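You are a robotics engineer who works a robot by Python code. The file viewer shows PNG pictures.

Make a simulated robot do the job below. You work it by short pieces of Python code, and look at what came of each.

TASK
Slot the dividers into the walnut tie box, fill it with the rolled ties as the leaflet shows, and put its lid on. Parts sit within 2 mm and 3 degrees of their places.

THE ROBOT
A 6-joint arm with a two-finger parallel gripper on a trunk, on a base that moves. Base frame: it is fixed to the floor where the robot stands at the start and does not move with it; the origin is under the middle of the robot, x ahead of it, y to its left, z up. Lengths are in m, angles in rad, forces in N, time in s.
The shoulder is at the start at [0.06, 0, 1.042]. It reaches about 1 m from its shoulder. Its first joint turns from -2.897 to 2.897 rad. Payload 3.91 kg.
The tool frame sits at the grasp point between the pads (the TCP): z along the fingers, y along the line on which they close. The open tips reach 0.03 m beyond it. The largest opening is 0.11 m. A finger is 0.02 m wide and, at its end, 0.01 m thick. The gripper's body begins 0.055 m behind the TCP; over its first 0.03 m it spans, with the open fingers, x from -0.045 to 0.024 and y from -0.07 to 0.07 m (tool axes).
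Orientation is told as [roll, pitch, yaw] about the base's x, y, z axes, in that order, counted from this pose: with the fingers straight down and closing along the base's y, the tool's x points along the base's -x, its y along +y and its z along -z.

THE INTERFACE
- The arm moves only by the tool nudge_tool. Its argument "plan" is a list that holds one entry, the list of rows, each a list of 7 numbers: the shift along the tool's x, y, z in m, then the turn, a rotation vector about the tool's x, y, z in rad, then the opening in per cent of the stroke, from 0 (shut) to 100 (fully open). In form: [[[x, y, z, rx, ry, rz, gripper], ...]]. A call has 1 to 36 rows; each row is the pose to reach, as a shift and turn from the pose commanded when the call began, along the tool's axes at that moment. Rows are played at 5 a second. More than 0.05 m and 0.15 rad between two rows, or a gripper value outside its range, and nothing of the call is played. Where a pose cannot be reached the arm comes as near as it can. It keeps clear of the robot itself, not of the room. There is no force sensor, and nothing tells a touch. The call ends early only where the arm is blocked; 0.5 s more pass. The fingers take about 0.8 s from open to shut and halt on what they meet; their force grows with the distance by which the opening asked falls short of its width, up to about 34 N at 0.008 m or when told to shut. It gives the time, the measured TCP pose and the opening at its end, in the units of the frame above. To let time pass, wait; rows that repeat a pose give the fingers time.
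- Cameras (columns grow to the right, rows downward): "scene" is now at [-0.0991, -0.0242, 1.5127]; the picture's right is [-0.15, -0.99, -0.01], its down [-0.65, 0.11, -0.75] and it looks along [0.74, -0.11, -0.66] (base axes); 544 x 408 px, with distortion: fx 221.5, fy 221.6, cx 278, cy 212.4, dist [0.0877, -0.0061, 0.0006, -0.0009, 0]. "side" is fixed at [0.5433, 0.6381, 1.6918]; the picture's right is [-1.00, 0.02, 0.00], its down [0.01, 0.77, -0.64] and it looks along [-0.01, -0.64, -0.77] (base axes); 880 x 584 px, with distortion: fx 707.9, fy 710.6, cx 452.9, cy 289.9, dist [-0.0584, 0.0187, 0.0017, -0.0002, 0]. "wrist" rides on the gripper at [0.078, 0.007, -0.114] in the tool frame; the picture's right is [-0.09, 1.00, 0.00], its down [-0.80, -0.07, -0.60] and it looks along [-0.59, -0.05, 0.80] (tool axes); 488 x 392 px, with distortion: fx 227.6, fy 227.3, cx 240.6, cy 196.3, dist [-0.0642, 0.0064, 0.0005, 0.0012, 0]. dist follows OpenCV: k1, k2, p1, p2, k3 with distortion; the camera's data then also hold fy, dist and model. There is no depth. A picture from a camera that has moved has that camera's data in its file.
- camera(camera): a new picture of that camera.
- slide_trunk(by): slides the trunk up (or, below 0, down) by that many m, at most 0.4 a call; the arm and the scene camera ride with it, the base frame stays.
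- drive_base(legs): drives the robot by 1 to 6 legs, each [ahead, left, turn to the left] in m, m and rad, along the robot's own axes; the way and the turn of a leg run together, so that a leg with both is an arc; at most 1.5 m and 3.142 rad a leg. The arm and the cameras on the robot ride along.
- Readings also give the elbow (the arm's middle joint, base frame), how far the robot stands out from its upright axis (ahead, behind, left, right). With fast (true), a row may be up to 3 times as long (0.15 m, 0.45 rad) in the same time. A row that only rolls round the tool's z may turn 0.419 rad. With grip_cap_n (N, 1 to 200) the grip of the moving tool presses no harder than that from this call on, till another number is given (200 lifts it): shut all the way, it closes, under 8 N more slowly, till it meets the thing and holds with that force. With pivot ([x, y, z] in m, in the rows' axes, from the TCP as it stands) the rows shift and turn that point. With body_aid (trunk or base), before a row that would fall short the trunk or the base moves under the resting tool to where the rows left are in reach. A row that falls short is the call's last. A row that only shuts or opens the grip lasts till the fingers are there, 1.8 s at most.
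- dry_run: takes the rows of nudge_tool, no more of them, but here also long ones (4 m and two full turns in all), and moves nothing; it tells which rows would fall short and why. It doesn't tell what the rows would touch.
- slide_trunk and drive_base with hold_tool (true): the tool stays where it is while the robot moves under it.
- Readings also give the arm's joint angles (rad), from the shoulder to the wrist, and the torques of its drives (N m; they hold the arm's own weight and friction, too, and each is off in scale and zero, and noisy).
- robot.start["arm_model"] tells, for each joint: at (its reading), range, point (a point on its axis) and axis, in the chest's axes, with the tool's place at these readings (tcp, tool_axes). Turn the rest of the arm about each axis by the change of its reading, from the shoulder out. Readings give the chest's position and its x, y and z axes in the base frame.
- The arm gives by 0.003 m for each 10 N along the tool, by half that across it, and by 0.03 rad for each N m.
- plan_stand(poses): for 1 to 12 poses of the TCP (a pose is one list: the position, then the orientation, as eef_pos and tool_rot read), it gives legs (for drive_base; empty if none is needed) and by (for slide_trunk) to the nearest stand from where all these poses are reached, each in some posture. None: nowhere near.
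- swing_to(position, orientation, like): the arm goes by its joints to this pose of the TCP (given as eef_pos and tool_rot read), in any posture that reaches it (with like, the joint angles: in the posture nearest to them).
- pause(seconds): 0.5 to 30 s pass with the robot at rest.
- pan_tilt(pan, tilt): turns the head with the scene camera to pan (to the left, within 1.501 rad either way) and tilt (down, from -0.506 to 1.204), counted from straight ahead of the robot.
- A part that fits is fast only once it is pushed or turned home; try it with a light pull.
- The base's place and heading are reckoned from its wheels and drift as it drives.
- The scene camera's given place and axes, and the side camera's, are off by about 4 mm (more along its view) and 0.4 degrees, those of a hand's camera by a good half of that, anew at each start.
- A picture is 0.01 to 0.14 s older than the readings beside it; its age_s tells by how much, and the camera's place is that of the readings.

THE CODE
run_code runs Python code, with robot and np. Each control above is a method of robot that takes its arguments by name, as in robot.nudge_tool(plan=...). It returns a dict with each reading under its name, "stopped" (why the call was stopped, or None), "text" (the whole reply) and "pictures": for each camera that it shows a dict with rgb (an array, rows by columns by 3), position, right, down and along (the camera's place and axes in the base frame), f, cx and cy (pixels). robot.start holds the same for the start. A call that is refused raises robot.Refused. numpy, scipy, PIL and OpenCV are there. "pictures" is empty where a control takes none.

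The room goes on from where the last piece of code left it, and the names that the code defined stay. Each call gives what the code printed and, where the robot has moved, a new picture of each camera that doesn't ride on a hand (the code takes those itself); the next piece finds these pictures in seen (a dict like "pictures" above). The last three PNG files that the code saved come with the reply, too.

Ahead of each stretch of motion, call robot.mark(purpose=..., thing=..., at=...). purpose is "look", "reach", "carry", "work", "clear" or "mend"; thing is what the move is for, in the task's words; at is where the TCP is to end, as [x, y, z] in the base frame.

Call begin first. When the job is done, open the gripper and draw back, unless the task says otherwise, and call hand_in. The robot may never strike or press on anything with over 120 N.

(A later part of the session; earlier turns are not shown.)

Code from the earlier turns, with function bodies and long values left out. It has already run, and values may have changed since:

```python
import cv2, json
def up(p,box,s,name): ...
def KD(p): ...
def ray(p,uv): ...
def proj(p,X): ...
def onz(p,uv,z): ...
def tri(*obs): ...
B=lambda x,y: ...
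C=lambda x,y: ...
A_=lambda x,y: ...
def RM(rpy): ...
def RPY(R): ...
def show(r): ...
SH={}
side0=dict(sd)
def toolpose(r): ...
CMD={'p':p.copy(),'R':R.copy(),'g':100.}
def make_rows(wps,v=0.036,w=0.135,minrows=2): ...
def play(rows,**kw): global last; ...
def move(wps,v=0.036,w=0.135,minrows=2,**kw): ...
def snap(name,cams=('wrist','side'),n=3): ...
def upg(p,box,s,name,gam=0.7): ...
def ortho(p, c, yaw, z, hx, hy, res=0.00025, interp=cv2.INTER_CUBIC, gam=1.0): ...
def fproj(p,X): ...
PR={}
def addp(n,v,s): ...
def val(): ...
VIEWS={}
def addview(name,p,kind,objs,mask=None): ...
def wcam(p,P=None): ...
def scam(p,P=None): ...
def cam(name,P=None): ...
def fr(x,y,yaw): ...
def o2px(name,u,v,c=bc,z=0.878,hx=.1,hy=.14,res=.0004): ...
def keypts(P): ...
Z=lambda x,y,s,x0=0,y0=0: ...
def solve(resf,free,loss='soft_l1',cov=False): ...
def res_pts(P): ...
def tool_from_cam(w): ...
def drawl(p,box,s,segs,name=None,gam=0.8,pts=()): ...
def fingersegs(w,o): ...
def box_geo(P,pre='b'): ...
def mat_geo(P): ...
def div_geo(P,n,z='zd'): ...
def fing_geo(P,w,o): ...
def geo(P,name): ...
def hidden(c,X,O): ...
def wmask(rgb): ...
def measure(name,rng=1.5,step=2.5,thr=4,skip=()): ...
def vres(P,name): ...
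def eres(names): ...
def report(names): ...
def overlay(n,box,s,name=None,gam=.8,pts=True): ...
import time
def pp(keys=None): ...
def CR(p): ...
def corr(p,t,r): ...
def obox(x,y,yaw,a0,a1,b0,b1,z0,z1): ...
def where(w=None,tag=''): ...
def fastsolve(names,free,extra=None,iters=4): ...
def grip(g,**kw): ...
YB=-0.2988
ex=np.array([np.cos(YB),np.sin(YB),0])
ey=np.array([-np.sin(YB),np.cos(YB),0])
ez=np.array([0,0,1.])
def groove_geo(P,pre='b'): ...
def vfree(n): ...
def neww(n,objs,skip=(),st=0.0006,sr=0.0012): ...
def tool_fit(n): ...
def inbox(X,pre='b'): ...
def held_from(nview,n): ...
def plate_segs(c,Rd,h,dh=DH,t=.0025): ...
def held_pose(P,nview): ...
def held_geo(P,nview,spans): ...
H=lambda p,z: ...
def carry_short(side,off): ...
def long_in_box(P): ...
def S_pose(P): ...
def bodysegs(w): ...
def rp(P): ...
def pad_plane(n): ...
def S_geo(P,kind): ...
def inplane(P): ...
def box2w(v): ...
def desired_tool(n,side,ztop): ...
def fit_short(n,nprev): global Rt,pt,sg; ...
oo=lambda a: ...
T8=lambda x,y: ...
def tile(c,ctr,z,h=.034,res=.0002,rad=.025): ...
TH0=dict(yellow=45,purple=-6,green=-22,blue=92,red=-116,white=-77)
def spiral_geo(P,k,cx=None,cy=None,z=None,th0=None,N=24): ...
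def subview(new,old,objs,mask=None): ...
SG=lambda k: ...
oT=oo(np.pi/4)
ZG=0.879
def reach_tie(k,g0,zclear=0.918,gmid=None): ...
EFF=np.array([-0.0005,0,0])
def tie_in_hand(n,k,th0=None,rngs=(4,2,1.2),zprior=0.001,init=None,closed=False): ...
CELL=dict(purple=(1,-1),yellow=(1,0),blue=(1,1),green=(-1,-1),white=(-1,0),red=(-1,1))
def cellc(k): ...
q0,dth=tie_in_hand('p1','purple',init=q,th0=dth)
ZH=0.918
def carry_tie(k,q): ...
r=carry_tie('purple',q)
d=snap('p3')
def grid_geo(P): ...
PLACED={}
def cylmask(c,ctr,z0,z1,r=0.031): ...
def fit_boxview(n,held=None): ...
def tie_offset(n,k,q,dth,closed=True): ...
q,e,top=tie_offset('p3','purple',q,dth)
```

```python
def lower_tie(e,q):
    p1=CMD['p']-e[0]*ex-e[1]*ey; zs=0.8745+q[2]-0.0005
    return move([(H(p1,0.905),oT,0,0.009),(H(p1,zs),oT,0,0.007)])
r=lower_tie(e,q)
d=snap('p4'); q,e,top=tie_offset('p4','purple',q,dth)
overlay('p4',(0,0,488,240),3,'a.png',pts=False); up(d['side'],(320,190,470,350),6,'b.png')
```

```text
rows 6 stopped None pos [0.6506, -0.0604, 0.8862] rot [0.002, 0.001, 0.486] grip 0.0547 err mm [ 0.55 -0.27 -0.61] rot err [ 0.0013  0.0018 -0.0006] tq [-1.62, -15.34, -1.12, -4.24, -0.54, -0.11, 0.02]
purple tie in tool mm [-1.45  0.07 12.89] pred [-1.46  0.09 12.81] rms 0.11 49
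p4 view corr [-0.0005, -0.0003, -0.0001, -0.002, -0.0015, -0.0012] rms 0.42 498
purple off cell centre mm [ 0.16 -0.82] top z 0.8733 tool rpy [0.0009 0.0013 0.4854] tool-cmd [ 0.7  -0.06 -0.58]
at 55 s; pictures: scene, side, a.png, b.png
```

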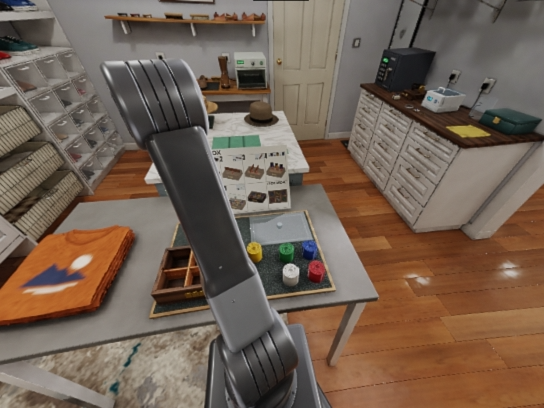

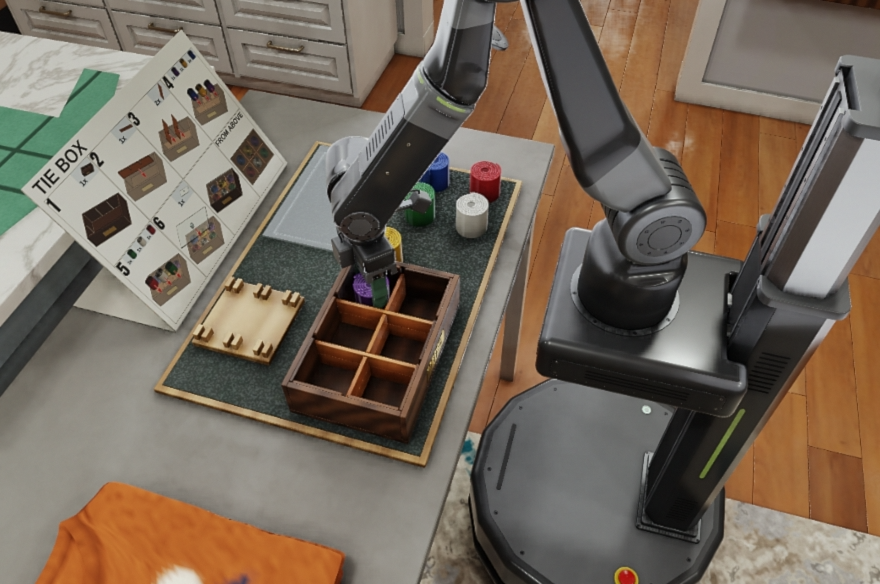

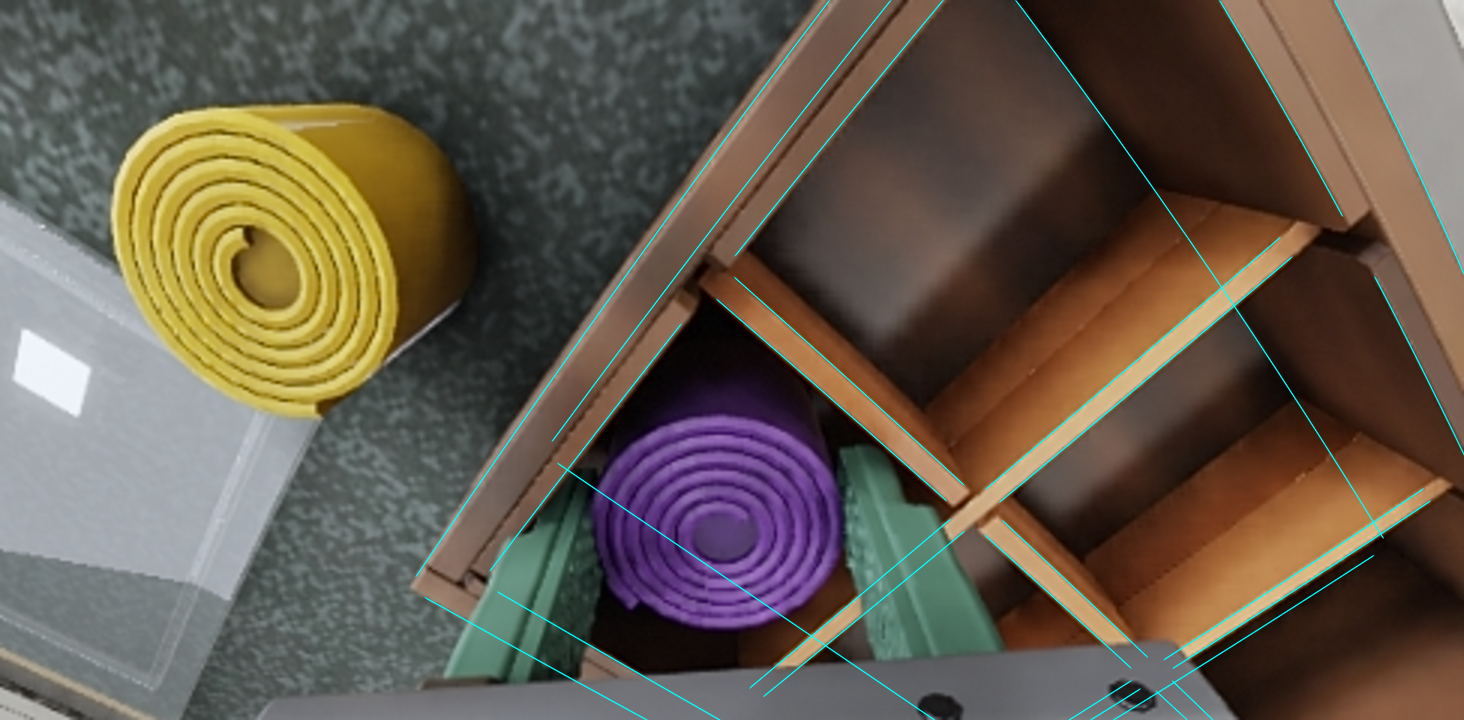

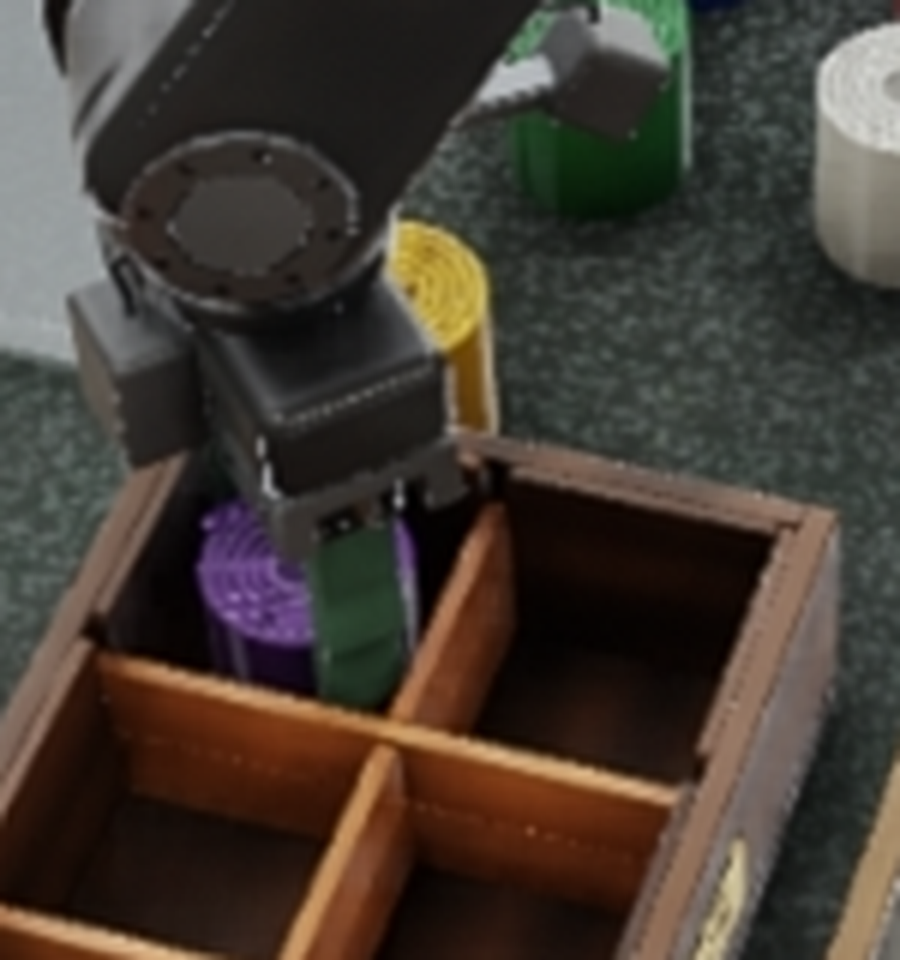

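```python
w=SH['p2']['wrist']; c=wcam(w); p,R=tool_from_cam(w)
def on_tool_x(uv,x):
    o=R.T@(c['position']-p); dd=R.T@ray(c,uv)[0]; return o+dd*((x-o[0])/dd[0])
F5=lambda x,y:Z(x,y,5,160,40)
print('near bottom of tie',on_tool_x(F5(400,361),-0.0015+0.0278)*1e3,'near top',on_tool_x(F5(400,494),-0.0015+0.0278)*1e3)
for nm,uv in dict(stepL_in=(92,684),stepL_out=(50,694),stepR_in=(703,640),stepR_out=(745,645),tipL=(150,581),tipR=(640,545)).items(): print(nm,on_tool_x(F5(*uv),0.0098)*1e3)
# box refinement with the close views
for n in ('w10','w12','w15','w17'):
    if n in VIEWS and 'm' in VIEWS[n]: pass
allv=['s0','w0','w1','w2','w3','w4','w5','w6','w7','w10','w15','w17','p3','p4']
for n in allv[1:]:
    for i in range(3): PR[f'{n}t{i}'][2]=0.0008; PR[f'{n}r{i}'][2]=0.0015
for n in allv: VIEWS[n]['skip']=tuple(set(VIEWS[n].get('skip',()))|{'f'})
for n in ('w10','w15','w17'): VIEWS[n]['skip']+=('m',)
glob=['wt0','wt1','wt2','wr0','wr1','wr2','st0','st1','st2','sr0','sr1','sr2','bx','by','byaw','zt','hw','hl','tl','gy','gw','mx','my','myaw','zm','mhw','mhl','mb','Lx','Ly','Lyaw','zd','Lh','dt','Ax','Ay','Ayaw','Sh','Bx','By','Byaw','fe','fx','fz','zk2','Kx','Ky','Kyaw','zk']
saved=val(); t0=time.time()
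for n in allv: measure(n,1.2,thr=2)
sg=fastsolve(allv,glob+sum([vfree(n) for n in allv[1:]],[]),iters=3)
print(time.time()-t0); print(' '.join(f"{k}={PR[k][0]:.4f}({(PR[k][0]-saved[k])*1e3:+.1f})" for k in glob)); report(['p3','p4','w15','w17','w7'])
```

```text
near bottom of tie [26.3     2.3987 67.1662] near top [26.3     2.3094 12.7152]
stepL_in [  9.8    -36.6485   2.4979]
stepL_out [  9.8    -41.5055   0.9431]
stepR_in [ 9.8    36.5065  1.6128]
stepR_out [ 9.8    40.9752 -0.2369]
tipL [  9.8    -34.3862  29.8176]
tipR [ 9.8    33.7647 28.434 ]
19.524951219558716
wt0=-0.0002(-0.1) wt1=-0.0000(-0.2) wt2=-0.0006(+0.3) wr0=-0.0012(-1.6) wr1=0.0053(-0.4) wr2=0.0020(+0.2) st0=0.0045(-0.3) st1=0.0017(+0.1) st2=-0.0009(+1.3) sr0=0.0005(+0.1) sr1=0.0005(-0.2) sr2=-0.0054(+0.1) bx=0.6379(+0.4) by=0.0287(+0.2) byaw=-0.2991(-0.0) zt=0.8838(+0.3) hw=0.0880(-0.1) hl=0.1275(-0.2) tl=0.0037(-0.0) gy=0.0394(-0.0) gw=0.0058(-0.0) mx=0.6797(+0.3) my=-0.1412(+0.4) myaw=-0.2978(-0.1) zm=0.8103(+0.5) mhw=0.2085(-0.3) mhl=0.2991(-0.3) mb=0.0085(-0.0) Lx=0.7953(+0.1) Ly=-0.0199(+0.2) Lyaw=-0.2992(-0.7) zd=0.8740(+0.3) Lh=0.1177(-0.2) dt=0.0050(+0.0) Ax=0.8431(+0.0) Ay=-0.0345(+0.2) Ayaw=-0.2989(-1.0) Sh=0.0794(-0.0) Bx=0.8908(-0.0) By=-0.0491(+0.2) Byaw=-0.2995(-1.1) fe=0.0010(+0.0) fx=0.0095(-0.2) fz=0.0295(-0.0) zk2=0.8700(-0.0) Kx=0.6378(+0.5) Ky=0.0284(-0.1) Kyaw=-0.2990(-0.7) zk=0.8702(-0.1)
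p3 rms 0.43 DL-10:-0.19(35) DL-11:-0.15(24) DL-12:-0.03(3) DL10:-0.11(35) DL11:-0.16(24) DL12:-0.30(2) DS-1-10:-0.00(43) DS-1-11:-0.33(2) DS-110:0.02(42) DS-111:-0.16(3) DS1-10:-0.08(36) DS1-11:-0.12(6) DS110:0.16(35) DS111:0.13(4) iB0:0.42(1) iF0:0.13(30) iF1:0.15(30) iF2:0.10(15) iL0:-0.08(26) iR0:0.32(38) iR1:0.22(36) oB:0.38(11) oF:0.11(37) oL:-0.12(22) oR:-1.36(52)
p4 rms 0.31 DL-10:-0.16(41) DL-11:-0.04(21) DL10:-0.12(34) DL11:-0.12(18) DS-1-10:-0.03(51) DS-1-11:-0.24(10) DS-110:-0.03(50) DS-111:-0.14(7) DS1-10:-0.13(34) DS110:0.16(33) iB0:0.17(3) iF0:0.24(35) iF1:0.21(20) iL0:-0.12(18) iR0:0.30(45) iR1:0.35(21) oB:0.26(3) oF:-0.11(13) oL:0.12(14) oR:-0.79(26)
w15 rms 0.27 Lt-10:-0.06(22) Lt-11:0.02(23) Lt-12:0.02(28) Lt10:-0.02(20) Lt11:-0.08(22) Lt12:-0.08(28) g11-1:0.00(11) g111:0.22(6) ge-1-1:-0.20(10) ge-11:-0.00(1) ge1-1:0.13(12) ge11:0.33(2) iF0:-0.08(35) iF1:0.26(35) iF2:0.02(35) iL0:-0.03(34) iL1:0.02(22) iR0:0.10(32) iR1:0.06(19) oF:-0.49(67) oL:-0.04(64) oR:-0.11(60)
w17 rms 0.26 Lt-10:0.00(27) Lt-11:0.01(30) Lt-12:0.12(39) Lt10:-0.05(27) Lt11:0.03(29) Lt12:-0.06(39) ge-1-1:-0.14(19) ge1-1:0.10(24) ge11:0.10(3) iF0:-0.27(56) iF1:0.09(60) iF2:-0.19(20) iL1:0.01(25) iR0:-0.04(45) oF:-0.16(33) oL:-0.01(20) oR:0.04(32)
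w7 rms 0.21 g-1-1-1:0.06(18) g-1-11:-0.02(16) g-11-1:-0.06(11) g-111:0.08(10) g1-1-1:0.11(19) g1-11:-0.01(18) g11-1:0.01(11) g111:-0.22(9) iB0:-0.04(57) iB1:-0.07(26) iF0:0.05(41) iF1:-0.06(27) oB:0.12(28) oF:0.22(28)
at 55 s; pictures: none, as the robot has not moved
```

```python
bx,by=PR['bx'][0],PR['by'][0]
PLACED['purple']=top.copy()
ZG=0.881; EFF=np.array([-0.0006,-0.0002,0])
robot.mark(purpose='clear',thing='purple tie',at=H(CMD['p'],0.92).round(4).tolist())
r=grip(53.5)
assert r['grip_width']>0.057
r=reach_tie('yellow',53.5)
d=snap('y1'); where(d['wrist'])
q0,dth=tie_in_hand('y1','yellow')
overlay('y1t',(100,40,420,240),4.5,'a.png'); up(d['side'],(290,150,490,380),5,'b.png')
```

```text
rows 1 stopped None pos [0.6508, -0.0584, 0.8853] rot [-0.002, -0.003, 0.486] grip 0.0634 err mm [ 0.75  1.73 -1.51] rot err [-0.0004 -0.0036 -0.0006] tq [-0.43, -15.99, -0.93, -4.14, -0.46, -0.08, -0.1]
rows 10 stopped None pos [0.6362, -0.1634, 0.876] rot [0.0, -0.005, 0.484] grip 0.0745 err mm [ 1.28 -0.7  -5.  ] rot err [ 0.0023 -0.0044 -0.0026] tq [-1.27, -16.76, -1.08, -3.67, -0.56, 0.08, 0.04]
 tool by cam [ 0.6355 -0.1634  0.8764] [ 0.0005 -0.0037  0.4859] minus cmd mm [ 0.61 -0.68 -4.61] rot [ 0.0022 -0.0031 -0.0007]
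yellow tie in tool mm [-1.4   0.99 11.58] pred [-0.36  0.77 11.48] rms 0.20 67
at 59 s; pictures: scene, side, a.png, b.png
```

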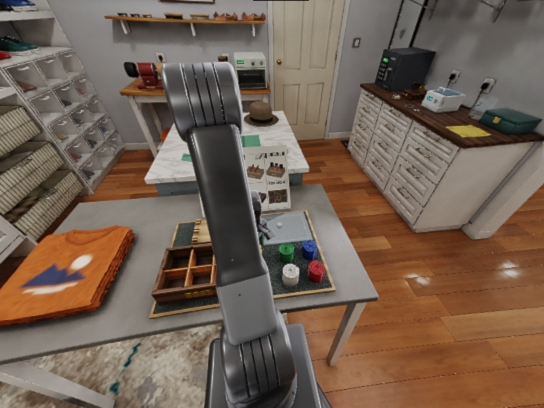

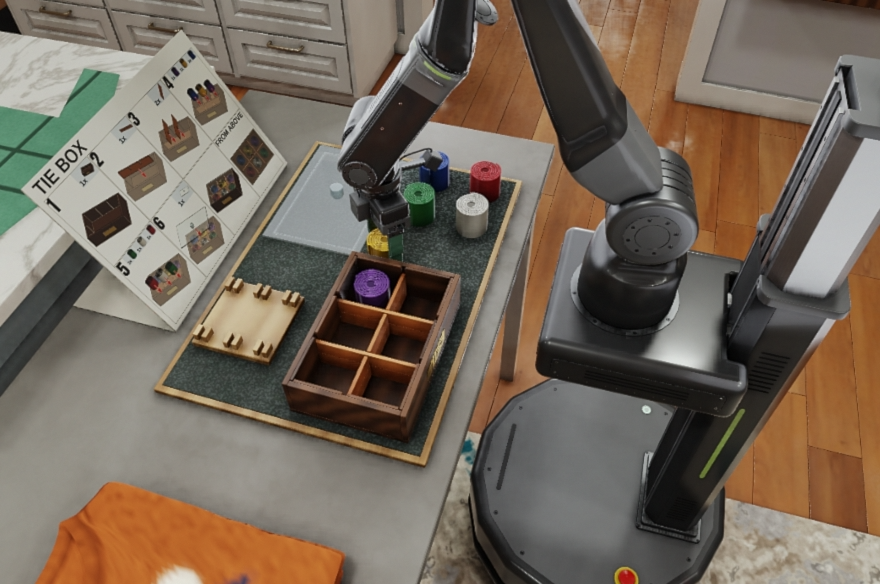

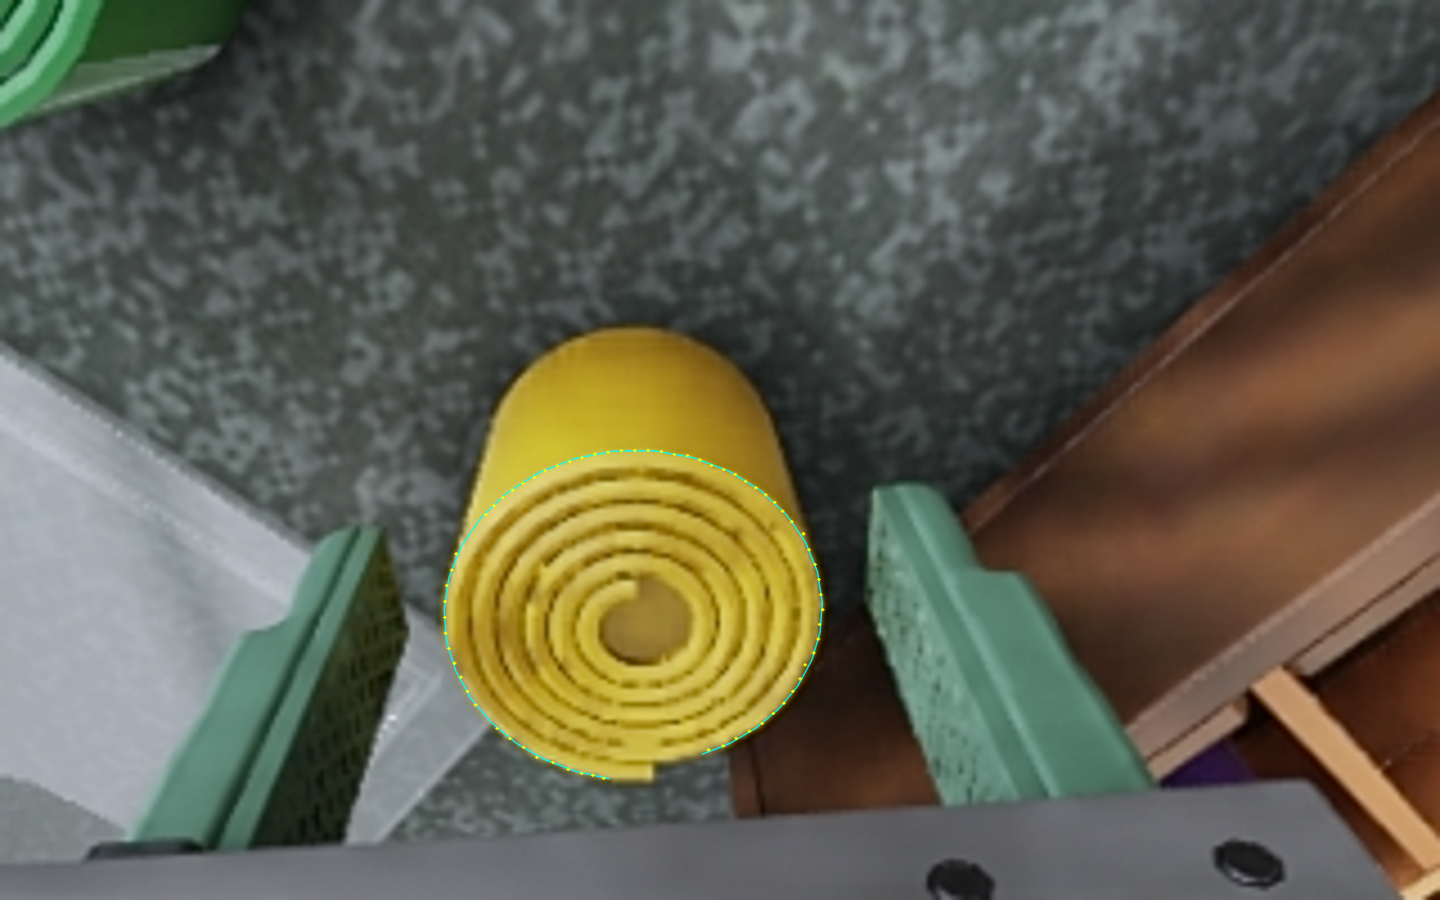

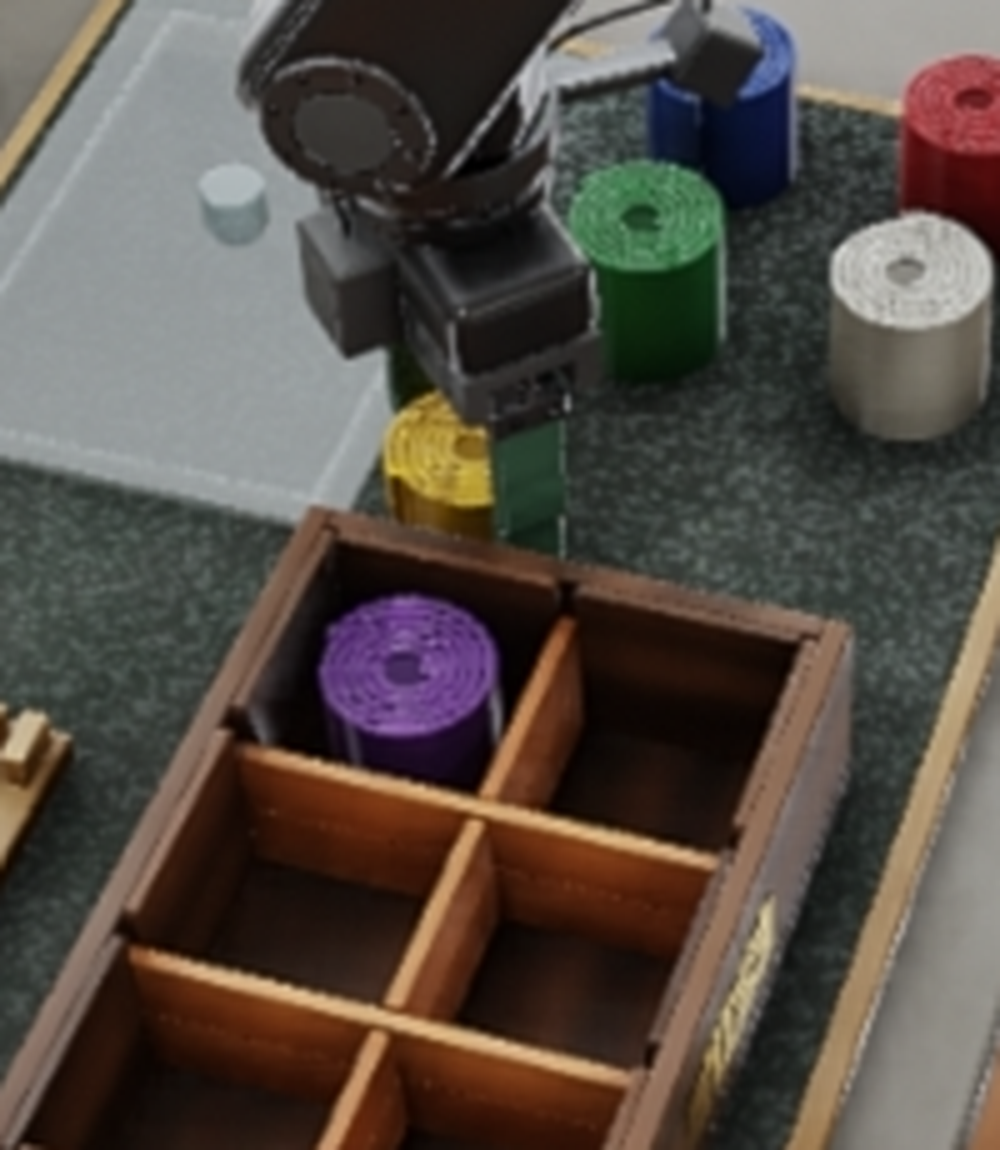

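```python
for k in ('w1','w2','w5','w9','w10','w11','w15','p1','p3','p4','y1'):
    rr=SH[k]['r']; print(k,rr['chest position'],rr['chest axes'][2],rr['trunk travel left (down, up)'],rr['robot x, y, heading'],rr['joint angles'],np.round((rr['eef_pos'][2]-SH[k]['cmd']['p'][2])*1e3,1))
def side_check(n,ties,skip=()):
    """box pose and placed ties from the side picture n"""
    addp('cx_',PR['bx'][0],.003); addp('cy_',PR['by'][0],.003); addp('cyaw_',PR['byaw'][0],.02)
    def bg(P):
        Q=dict(P); Q.update(bx=P['cx_'],by=P['cy_'],byaw=P['cyaw_']); e1,o1=box_geo(Q); e2,o2=grid_geo(Q); e1.update(e2); return e1,o1+o2
    addview('sc',SH[n]['side'] if n!='s0' else side0,'s',[bg]); VIEWS['sc']['skip']=('f','D')+tuple(skip)
    for rng in (2,1.2): measure('sc',rng,thr=2); fastsolve(['sc'],['cx_','cy_','cyaw_'],iters=3)
    print(n,'box shift mm',np.round(inbox([PR['cx_'][0],PR['cy_'][0],0])[:2]*1e3,2),'turn %.4f'%(PR['cyaw_'][0]-PR['byaw'][0]))
    if n=='s0': return
    VIEWS['sc']['skip']=('f','o','i'); measure('sc',1.5,thr=2); report(['sc'])
    for k in ties:
        c=cellc(k); addp('ux',c[0],.004); addp('uy',c[1],.004)
        addview('su',SH[n]['side'],'s',[lambda P:spiral_geo(P,k,P['ux'],P['uy'],ZIN),lambda P:({},box_geo(P)[1])])
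        for rng in (2,1.5,1.0): measure('su',rng,thr=2); fastsolve(['su'],['ux','uy'],iters=3)
        print(' ',k,'off cell centre mm',np.round((inbox([PR['ux'][0],PR['uy'][0],0])-inbox(c))[:2]*1e3,2),'rms %.2f'%np.sqrt(np.mean(vres(val(),'su')**2)),len(VIEWS['su']['mt']))
ZIN=0.8735
side_check('s0',[]); side_check('p1',[]); side_check('y1',['purple'])
a=SH['p1']['side']['rgb'].astype(int); b=SH['y1']['side']['rgb'].astype(int)
up(np.clip(128+3*(b-a),0,255).astype(np.uint8),(270,240,470,450),5,'a.png')
overlay('su',(335,255,415,320),12,'b.png')
```

```text
w1 [0.2065, -0.0277, 1.047] [0.0007, 0.0005, 1.0] [-0.457, 0.083] [0.2064, -0.0288, -0.282] [-0.672, 0.429, 0.0, 1.719, 0.002, 0.993, 0.384] 3.4
w2 [0.2063, -0.0289, 1.047] [0.0013, 0.0003, 1.0] [-0.457, 0.083] [0.2064, -0.0288, -0.282] [-0.449, 0.691, 0.0, 1.389, -0.002, 1.056, -1.112] -0.1
w5 [0.2059, -0.0287, 1.047] [0.0009, 0.0006, 1.0] [-0.457, 0.083] [0.2064, -0.0288, -0.282] [-0.649, 0.503, 0.0, 1.883, -0.005, 0.754, -0.899] 0.0
w9 [0.2077, -0.029, 1.0469] [0.0017, 0.0003, 1.0] [-0.457, 0.083] [0.2064, -0.0288, -0.282] [-0.382, 0.935, 0.0, 1.299, -0.002, 0.908, -1.171] 0.1
w10 [0.2054, -0.0291, 1.0475] [0.0005, 0.0007, 1.0] [-0.457, 0.083] [0.2064, -0.0288, -0.282] [-0.761, 0.506, 0.0, 1.874, 0.002, 0.754, 0.777] 4.3
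w11 [0.2057, -0.029, 1.0475] [0.0008, 0.0007, 1.0] [-0.457, 0.083] [0.2064, -0.0288, -0.282] [-0.778, 0.515, 0.0, 1.899, -0.031, 0.709, 0.82] 0.8
w15 [0.2045, -0.0288, 1.0476] [0.0007, 0.0004, 1.0] [-0.457, 0.083] [0.2064, -0.0288, -0.282] [-0.593, 0.433, 0.0, 1.972, 0.0, 0.735, 0.607] -0.2
p1 [0.2066, -0.0304, 1.0472] [0.0007, -0.0002, 1.0] [-0.457, 0.083] [0.2064, -0.0288, -0.282] [-0.059, 0.567, 0.0, 2.197, 0.0, 0.377, -0.707] -0.6
p3 [0.2069, -0.0299, 1.0472] [0.001, 0.0003, 1.0] [-0.457, 0.083] [0.2064, -0.0288, -0.282] [-0.415, 0.581, 0.0, 1.88, 0.002, 0.682, -0.353] -0.8
p4 [0.207, -0.03, 1.0472] [0.001, 0.0002, 1.0] [-0.457, 0.083] [0.2064, -0.0288, -0.282] [-0.412, 0.654, 0.0, 1.894, 0.002, 0.595, -0.356] -0.6
y1 [0.207, -0.0303, 1.0472] [0.001, -0.0002, 1.0] [-0.457, 0.083] [0.2064, -0.0288, -0.282] [-0.141, 0.681, 0.0, 1.892, 0.007, 0.565, -0.63] -5.0
s0 box shift mm [0.06 0.02] turn 0.0012
p1 box shift mm [ 0.1  -0.04] turn 0.0007
sc rms 0.18 DL-10:0.06(14) DL-11:-0.02(15) DL-12:-0.02(15) DL10:-0.22(14) DL11:-0.26(15) DL12:-0.26(15) DS-1-10:-0.12(18) DS-1-11:-0.24(17) DS-110:0.10(18) DS-111:-0.04(17) DS1-10:0.03(18) DS1-11:-0.10(18) DS110:0.22(18) DS111:0.15(18)
y1 box shift mm [-0.23 -1.4 ] turn -0.0031
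sc rms 0.27 DL-10:0.38(14) DL-11:0.37(15) DL-12:0.43(15) DL10:0.14(14) DL11:0.16(15) DL12:0.19(15) DS-1-10:0.05(18) DS-1-11:0.04(17) DS-110:0.30(18) DS-111:0.32(17) DS1-10:0.07(18) DS1-11:0.02(18) DS110:0.29(18) DS111:0.30(18)
  purple off cell centre mm [-0.61 -3.19] rms 0.15 48
at 59 s; pictures: a.png, b.png
```

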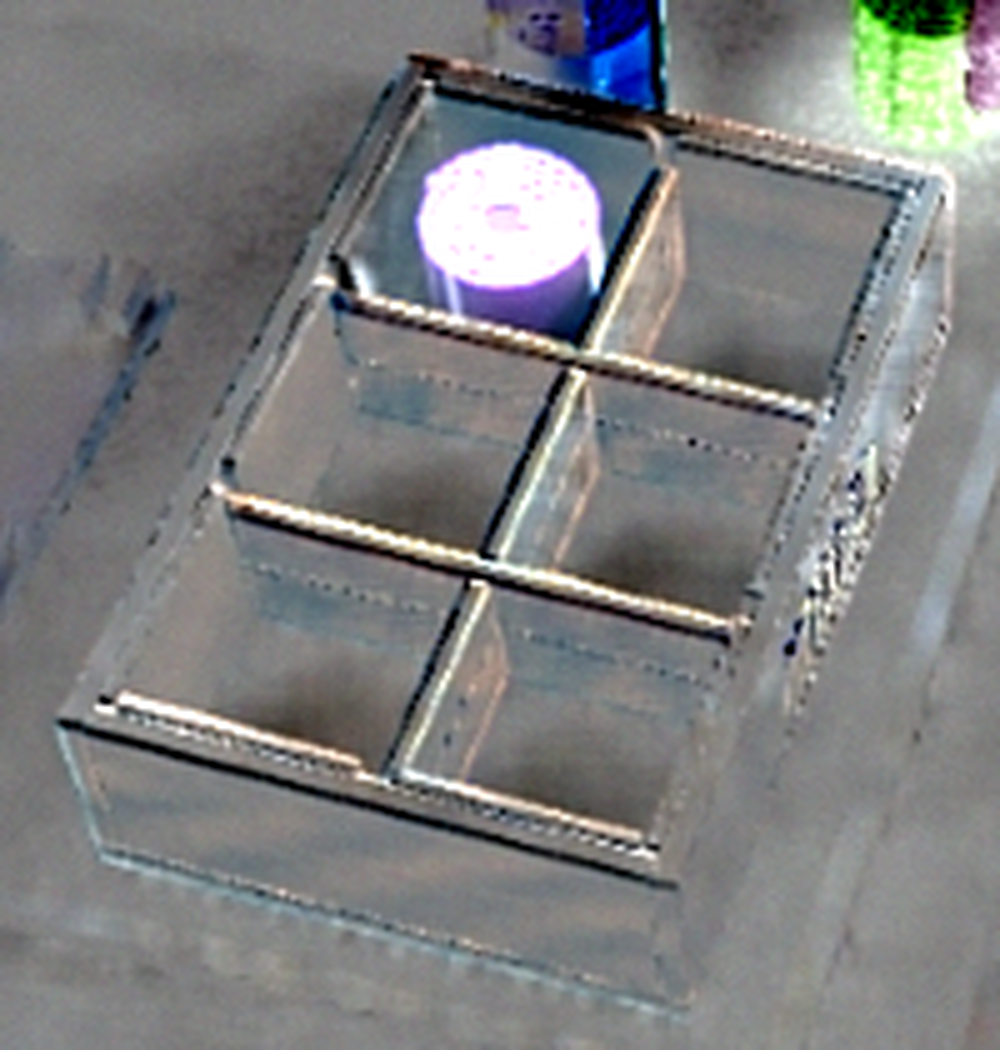

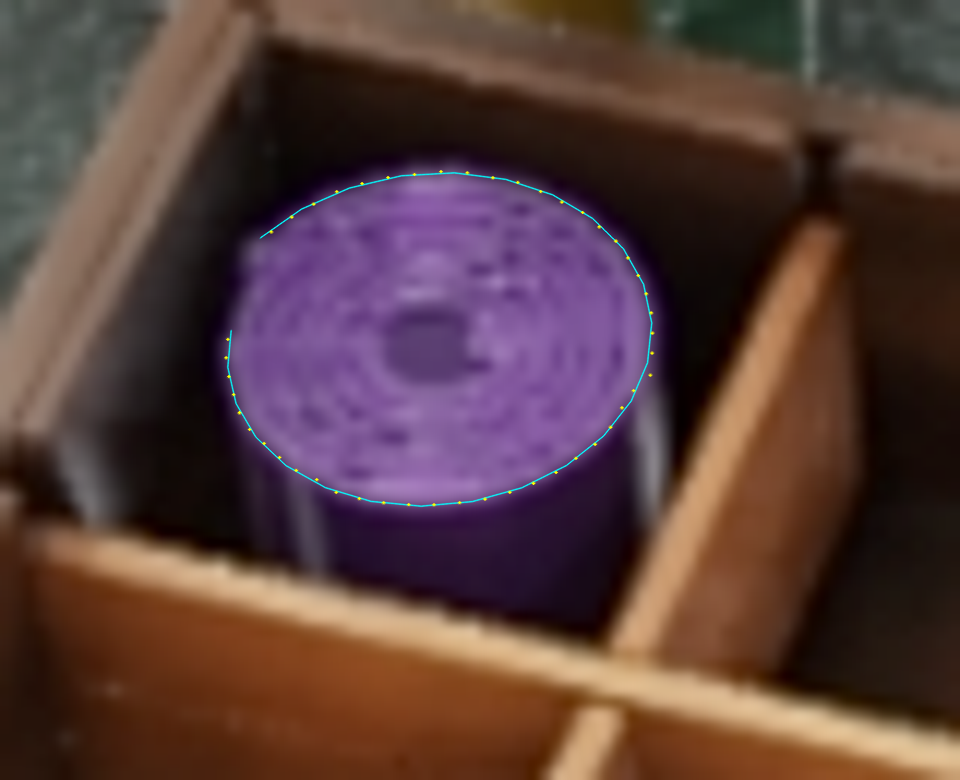

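```python
dx,dy,dyaw=PR['cx_'][0]-PR['bx'][0],PR['cy_'][0]-PR['by'][0],PR['cyaw_'][0]-PR['byaw'][0]-0.001
for k,dv in (('bx',dx),('by',dy),('byaw',dyaw)): PR[k][0]+=dv; PR[k][1]=PR[k][0]
robot.mark(purpose='reach',thing='yellow tie',at=CMD['p'].round(4).tolist())
p1=CMD['p']+CMD['R']@np.array([q0[0],q0[1]*.5,0])+0.001*ez
r=move([(p1,oT,62)],minrows=2,grip_cap_n=200)
d=snap('y2',cams=('wrist',)); where(d['wrist'])
q0,_=tie_in_hand('y2','yellow',init=np.array([0,0,0.015]),th0=dth,zprior=.004)
```

```text
rows 2 stopped None pos [0.6362, -0.1609, 0.8804] rot [0.002, -0.003, 0.485] grip 0.0678 err mm [ 0.27  0.71 -1.6 ] rot err [ 0.0032 -0.0017 -0.0016] tq [-1.47, -19.08, -1.08, -4.95, -0.61, -0.68, 0.04]
 tool by cam [ 0.636  -0.1613  0.8813] [0.0025 0.0001 0.4859] minus cmd mm [ 0.11  0.32 -0.73] rot [ 0.0021  0.0013 -0.0007]
yellow tie in tool mm [-0.41 -0.22 14.91] pred [ 0.  0. 15.] rms 0.25 67
at 61 s; pictures: scene, side
```

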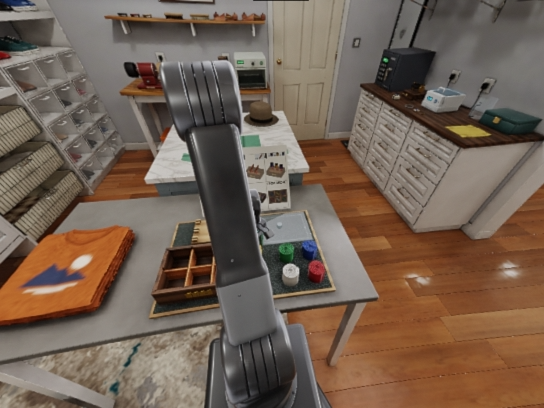

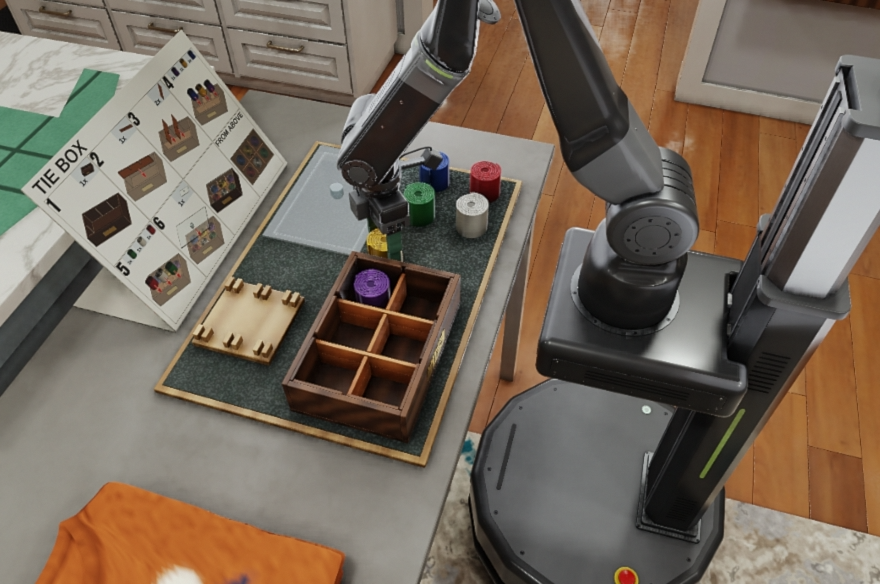

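```python
GH=45
def carry_tie(k,q):
    p0=CMD['p'].copy(); Rc=RM(oT); t=H(cellc(k)-Rc@np.array([q[0],q[1],0]),ZH)+EFF; u=t-p0; u[2]=0; L=np.linalg.norm(u); e=u/L
    robot.mark(purpose='carry',thing=k+' tie',at=H(t,0.889).round(4).tolist())
    return move([(H(p0,0.907),oT,GH,0.02),(H(p0+0.006*e,0.958),oT,GH),(H(p0+0.5*u,0.987),oT,GH),(H(t-0.006*e,0.972),oT,GH),(H(t,0.945),oT,GH,0.016),(t,oT,GH,0.011)],v=0.036)
def lower_tie(e,q):
    p1=CMD['p']-e[0]*ex-e[1]*ey; zs=0.8735+q[2]-0.0003
    return move([(H(p1,0.905),oT,GH,0.009),(H(p1,zs),oT,GH,0.007)])
def grasp_tie(n,k,q0,dth):
    r=grip(GH); snap(n,cams=('wrist',))
    assert 0.052<r['grip_width']<0.058
    return tie_in_hand(n,k,init=np.array([q0[0],0,q0[2]]),th0=dth,closed=True,rngs=(2.5,1.5,1.2))[0]
def placed_in_wrist(n,ties):
    for k in ties:
        c=cellc(k); addp('ux',c[0],.004); addp('uy',c[1],.004); addp('uz',ZIN,.001)
        subview('wu',n,[lambda P:spiral_geo(P,k,P['ux'],P['uy'],P['uz']),lambda P:({},box_geo(P)[1])],wmask(VIEWS[n]['p']['rgb']) if k!='green' else None)
        try:
            for rng in (4,2,1.2): measure('wu',rng,thr=2); s_=fastsolve(['wu'],['ux','uy','uz'],iters=3)
            print('  placed',k,'off cell centre mm',np.round((inbox([PR['ux'][0],PR['uy'][0],0])-inbox(c))[:2]*1e3,2),'z %.4f'%PR['uz'][0],'rms %.2f'%np.sqrt(np.mean(vres(val(),'wu')**2)),len(VIEWS['wu']['mt']))
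        except Exception as ex_: print('  placed',k,'not seen')
q=grasp_tie('y3','yellow',q0,dth)
r=carry_tie('yellow',q)
d=snap('y4'); q,e,top=tie_offset('y4','yellow',q,dth); placed_in_wrist('y4',['purple'])
overlay('y4',(0,0,488,240),3,'a.png',pts=False); overlay('wu',(40,0,300,200),4,'b.png')
```

```text
rows 1 stopped None pos [0.6352, -0.1618, 0.8823] rot [0.0, -0.005, 0.485] grip 0.0546 err mm [-0.73 -0.19  0.3 ] rot err [ 0.0023 -0.0044 -0.0016] tq [-0.81, -16.2, -1.0, -3.93, -0.52, -0.05, 0.0]
yellow tie in tool mm [-0.45 -0.14 15.84] pred [-0.41  0.   14.91] rms 0.23 42
rows 13 stopped None pos [0.6737, 0.0159, 0.9174] rot [0.0, -0.005, 0.485] grip 0.0546 err mm [-0.2  0.5 -0.6] rot err [ 0.0023 -0.0044 -0.0016] tq [-1.3, -16.08, -0.81, -4.89, -0.65, -0.08, 0.02]
yellow tie in tool mm [-0.57 -0.08 15.88] pred [-0.45 -0.14 15.84] rms 0.14 42
y4 view corr [-0.0019, -0.0005, -0.0006, 0.0003, 0.0035, 0.0025] rms 0.15 734
yellow off cell centre mm [ 0.15 -0.33] top z 0.9021 tool rpy [ 0.0047 -0.0038  0.4853] tool-cmd [ 0.51 -0.53  0.02]
  placed purple off cell centre mm [ 0.52 -1.74] z 0.8725 rms 0.22 88
at 67 s; pictures: scene, side, a.png, b.png
```

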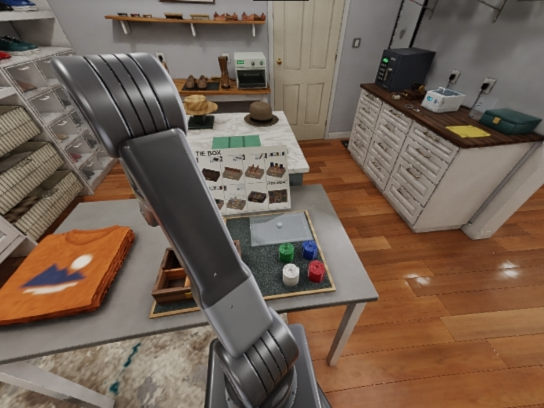

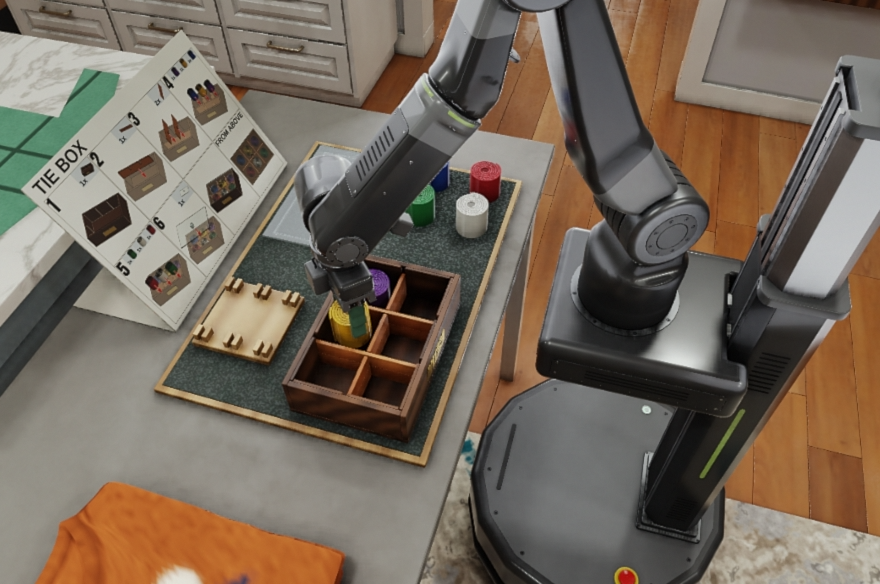

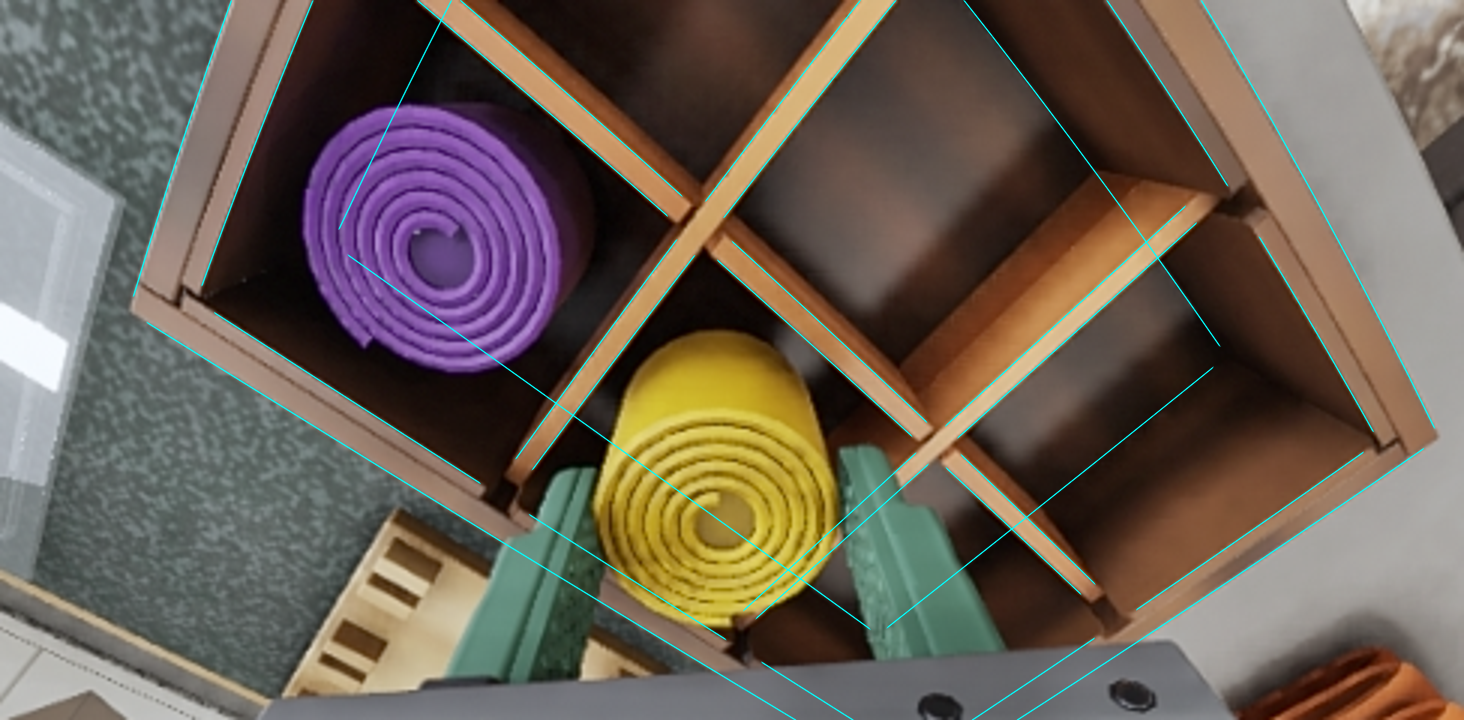

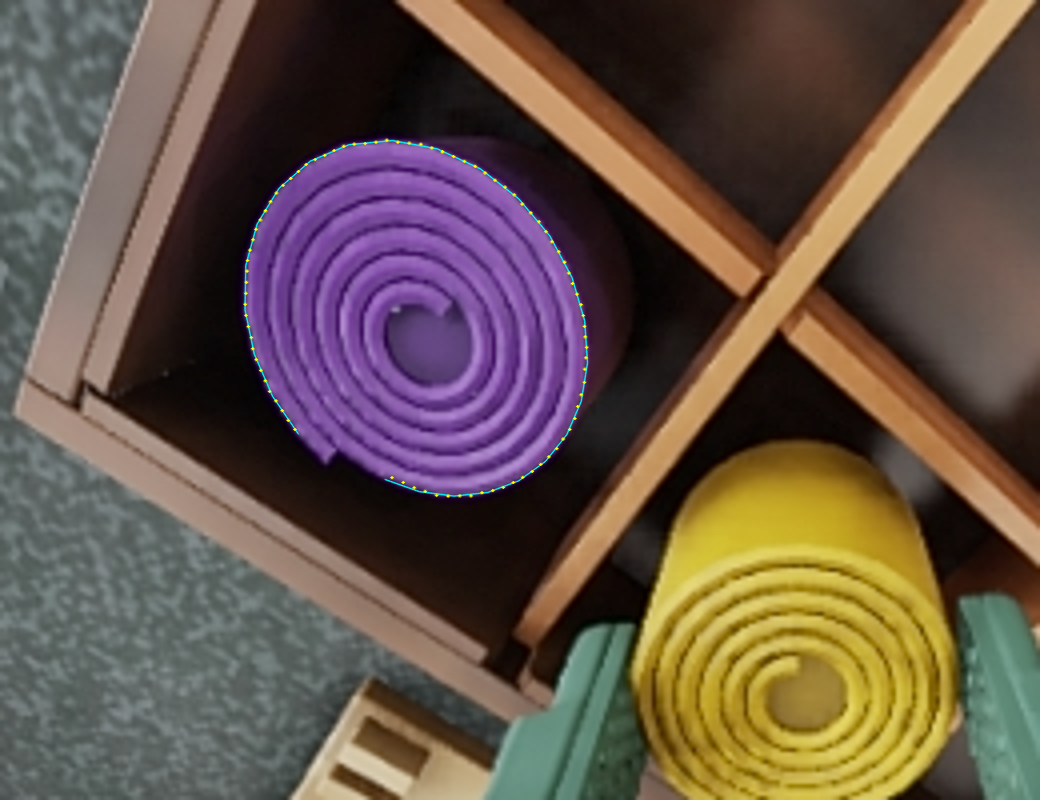

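```python
TYP=np.array([0.00065,-0.00015,0])
def lower_tie(n,e,q):
    p,_=tool_fit(n); p1=p-e[0]*ex-e[1]*ey-TYP; zs=0.8732+q[2]-0.0003
    return move([(H(p1,0.905),oT,GH,0.009),(H(p1,zs),oT,GH,0.007)])
r=lower_tie('y4',e,q)
d=snap('y5'); q,e,top=tie_offset('y5','yellow',q,dth); placed_in_wrist('y5',['purple'])
overlay('y5',(0,0,488,240),3,'a.png',pts=False)
```

```text
rows 5 stopped None pos [0.6746, 0.0159, 0.8892] rot [0.0, -0.005, 0.485] grip 0.0546 err mm [0.89 0.51 0.42] rot err [ 0.0023 -0.0044 -0.0016] tq [-0.72, -17.22, -1.05, -4.37, -0.7, -0.1, 0.02]
yellow tie in tool mm [-0.5  -0.12 15.91] pred [-0.57 -0.08 15.88] rms 0.15 43
y5 view corr [-0.0011, 0.0004, 0.0, 0.0004, 0.0025, 0.0005] rms 0.15 774
yellow off cell centre mm [ 0.24 -0.22] top z 0.8730 tool rpy [ 0.0058 -0.0022  0.4859] tool-cmd [ 0.95 -0.37  0.17]
  placed purple off cell centre mm [ 0.59 -1.84] z 0.8726 rms 0.19 102
at 68 s; pictures: scene, side, a.png
```

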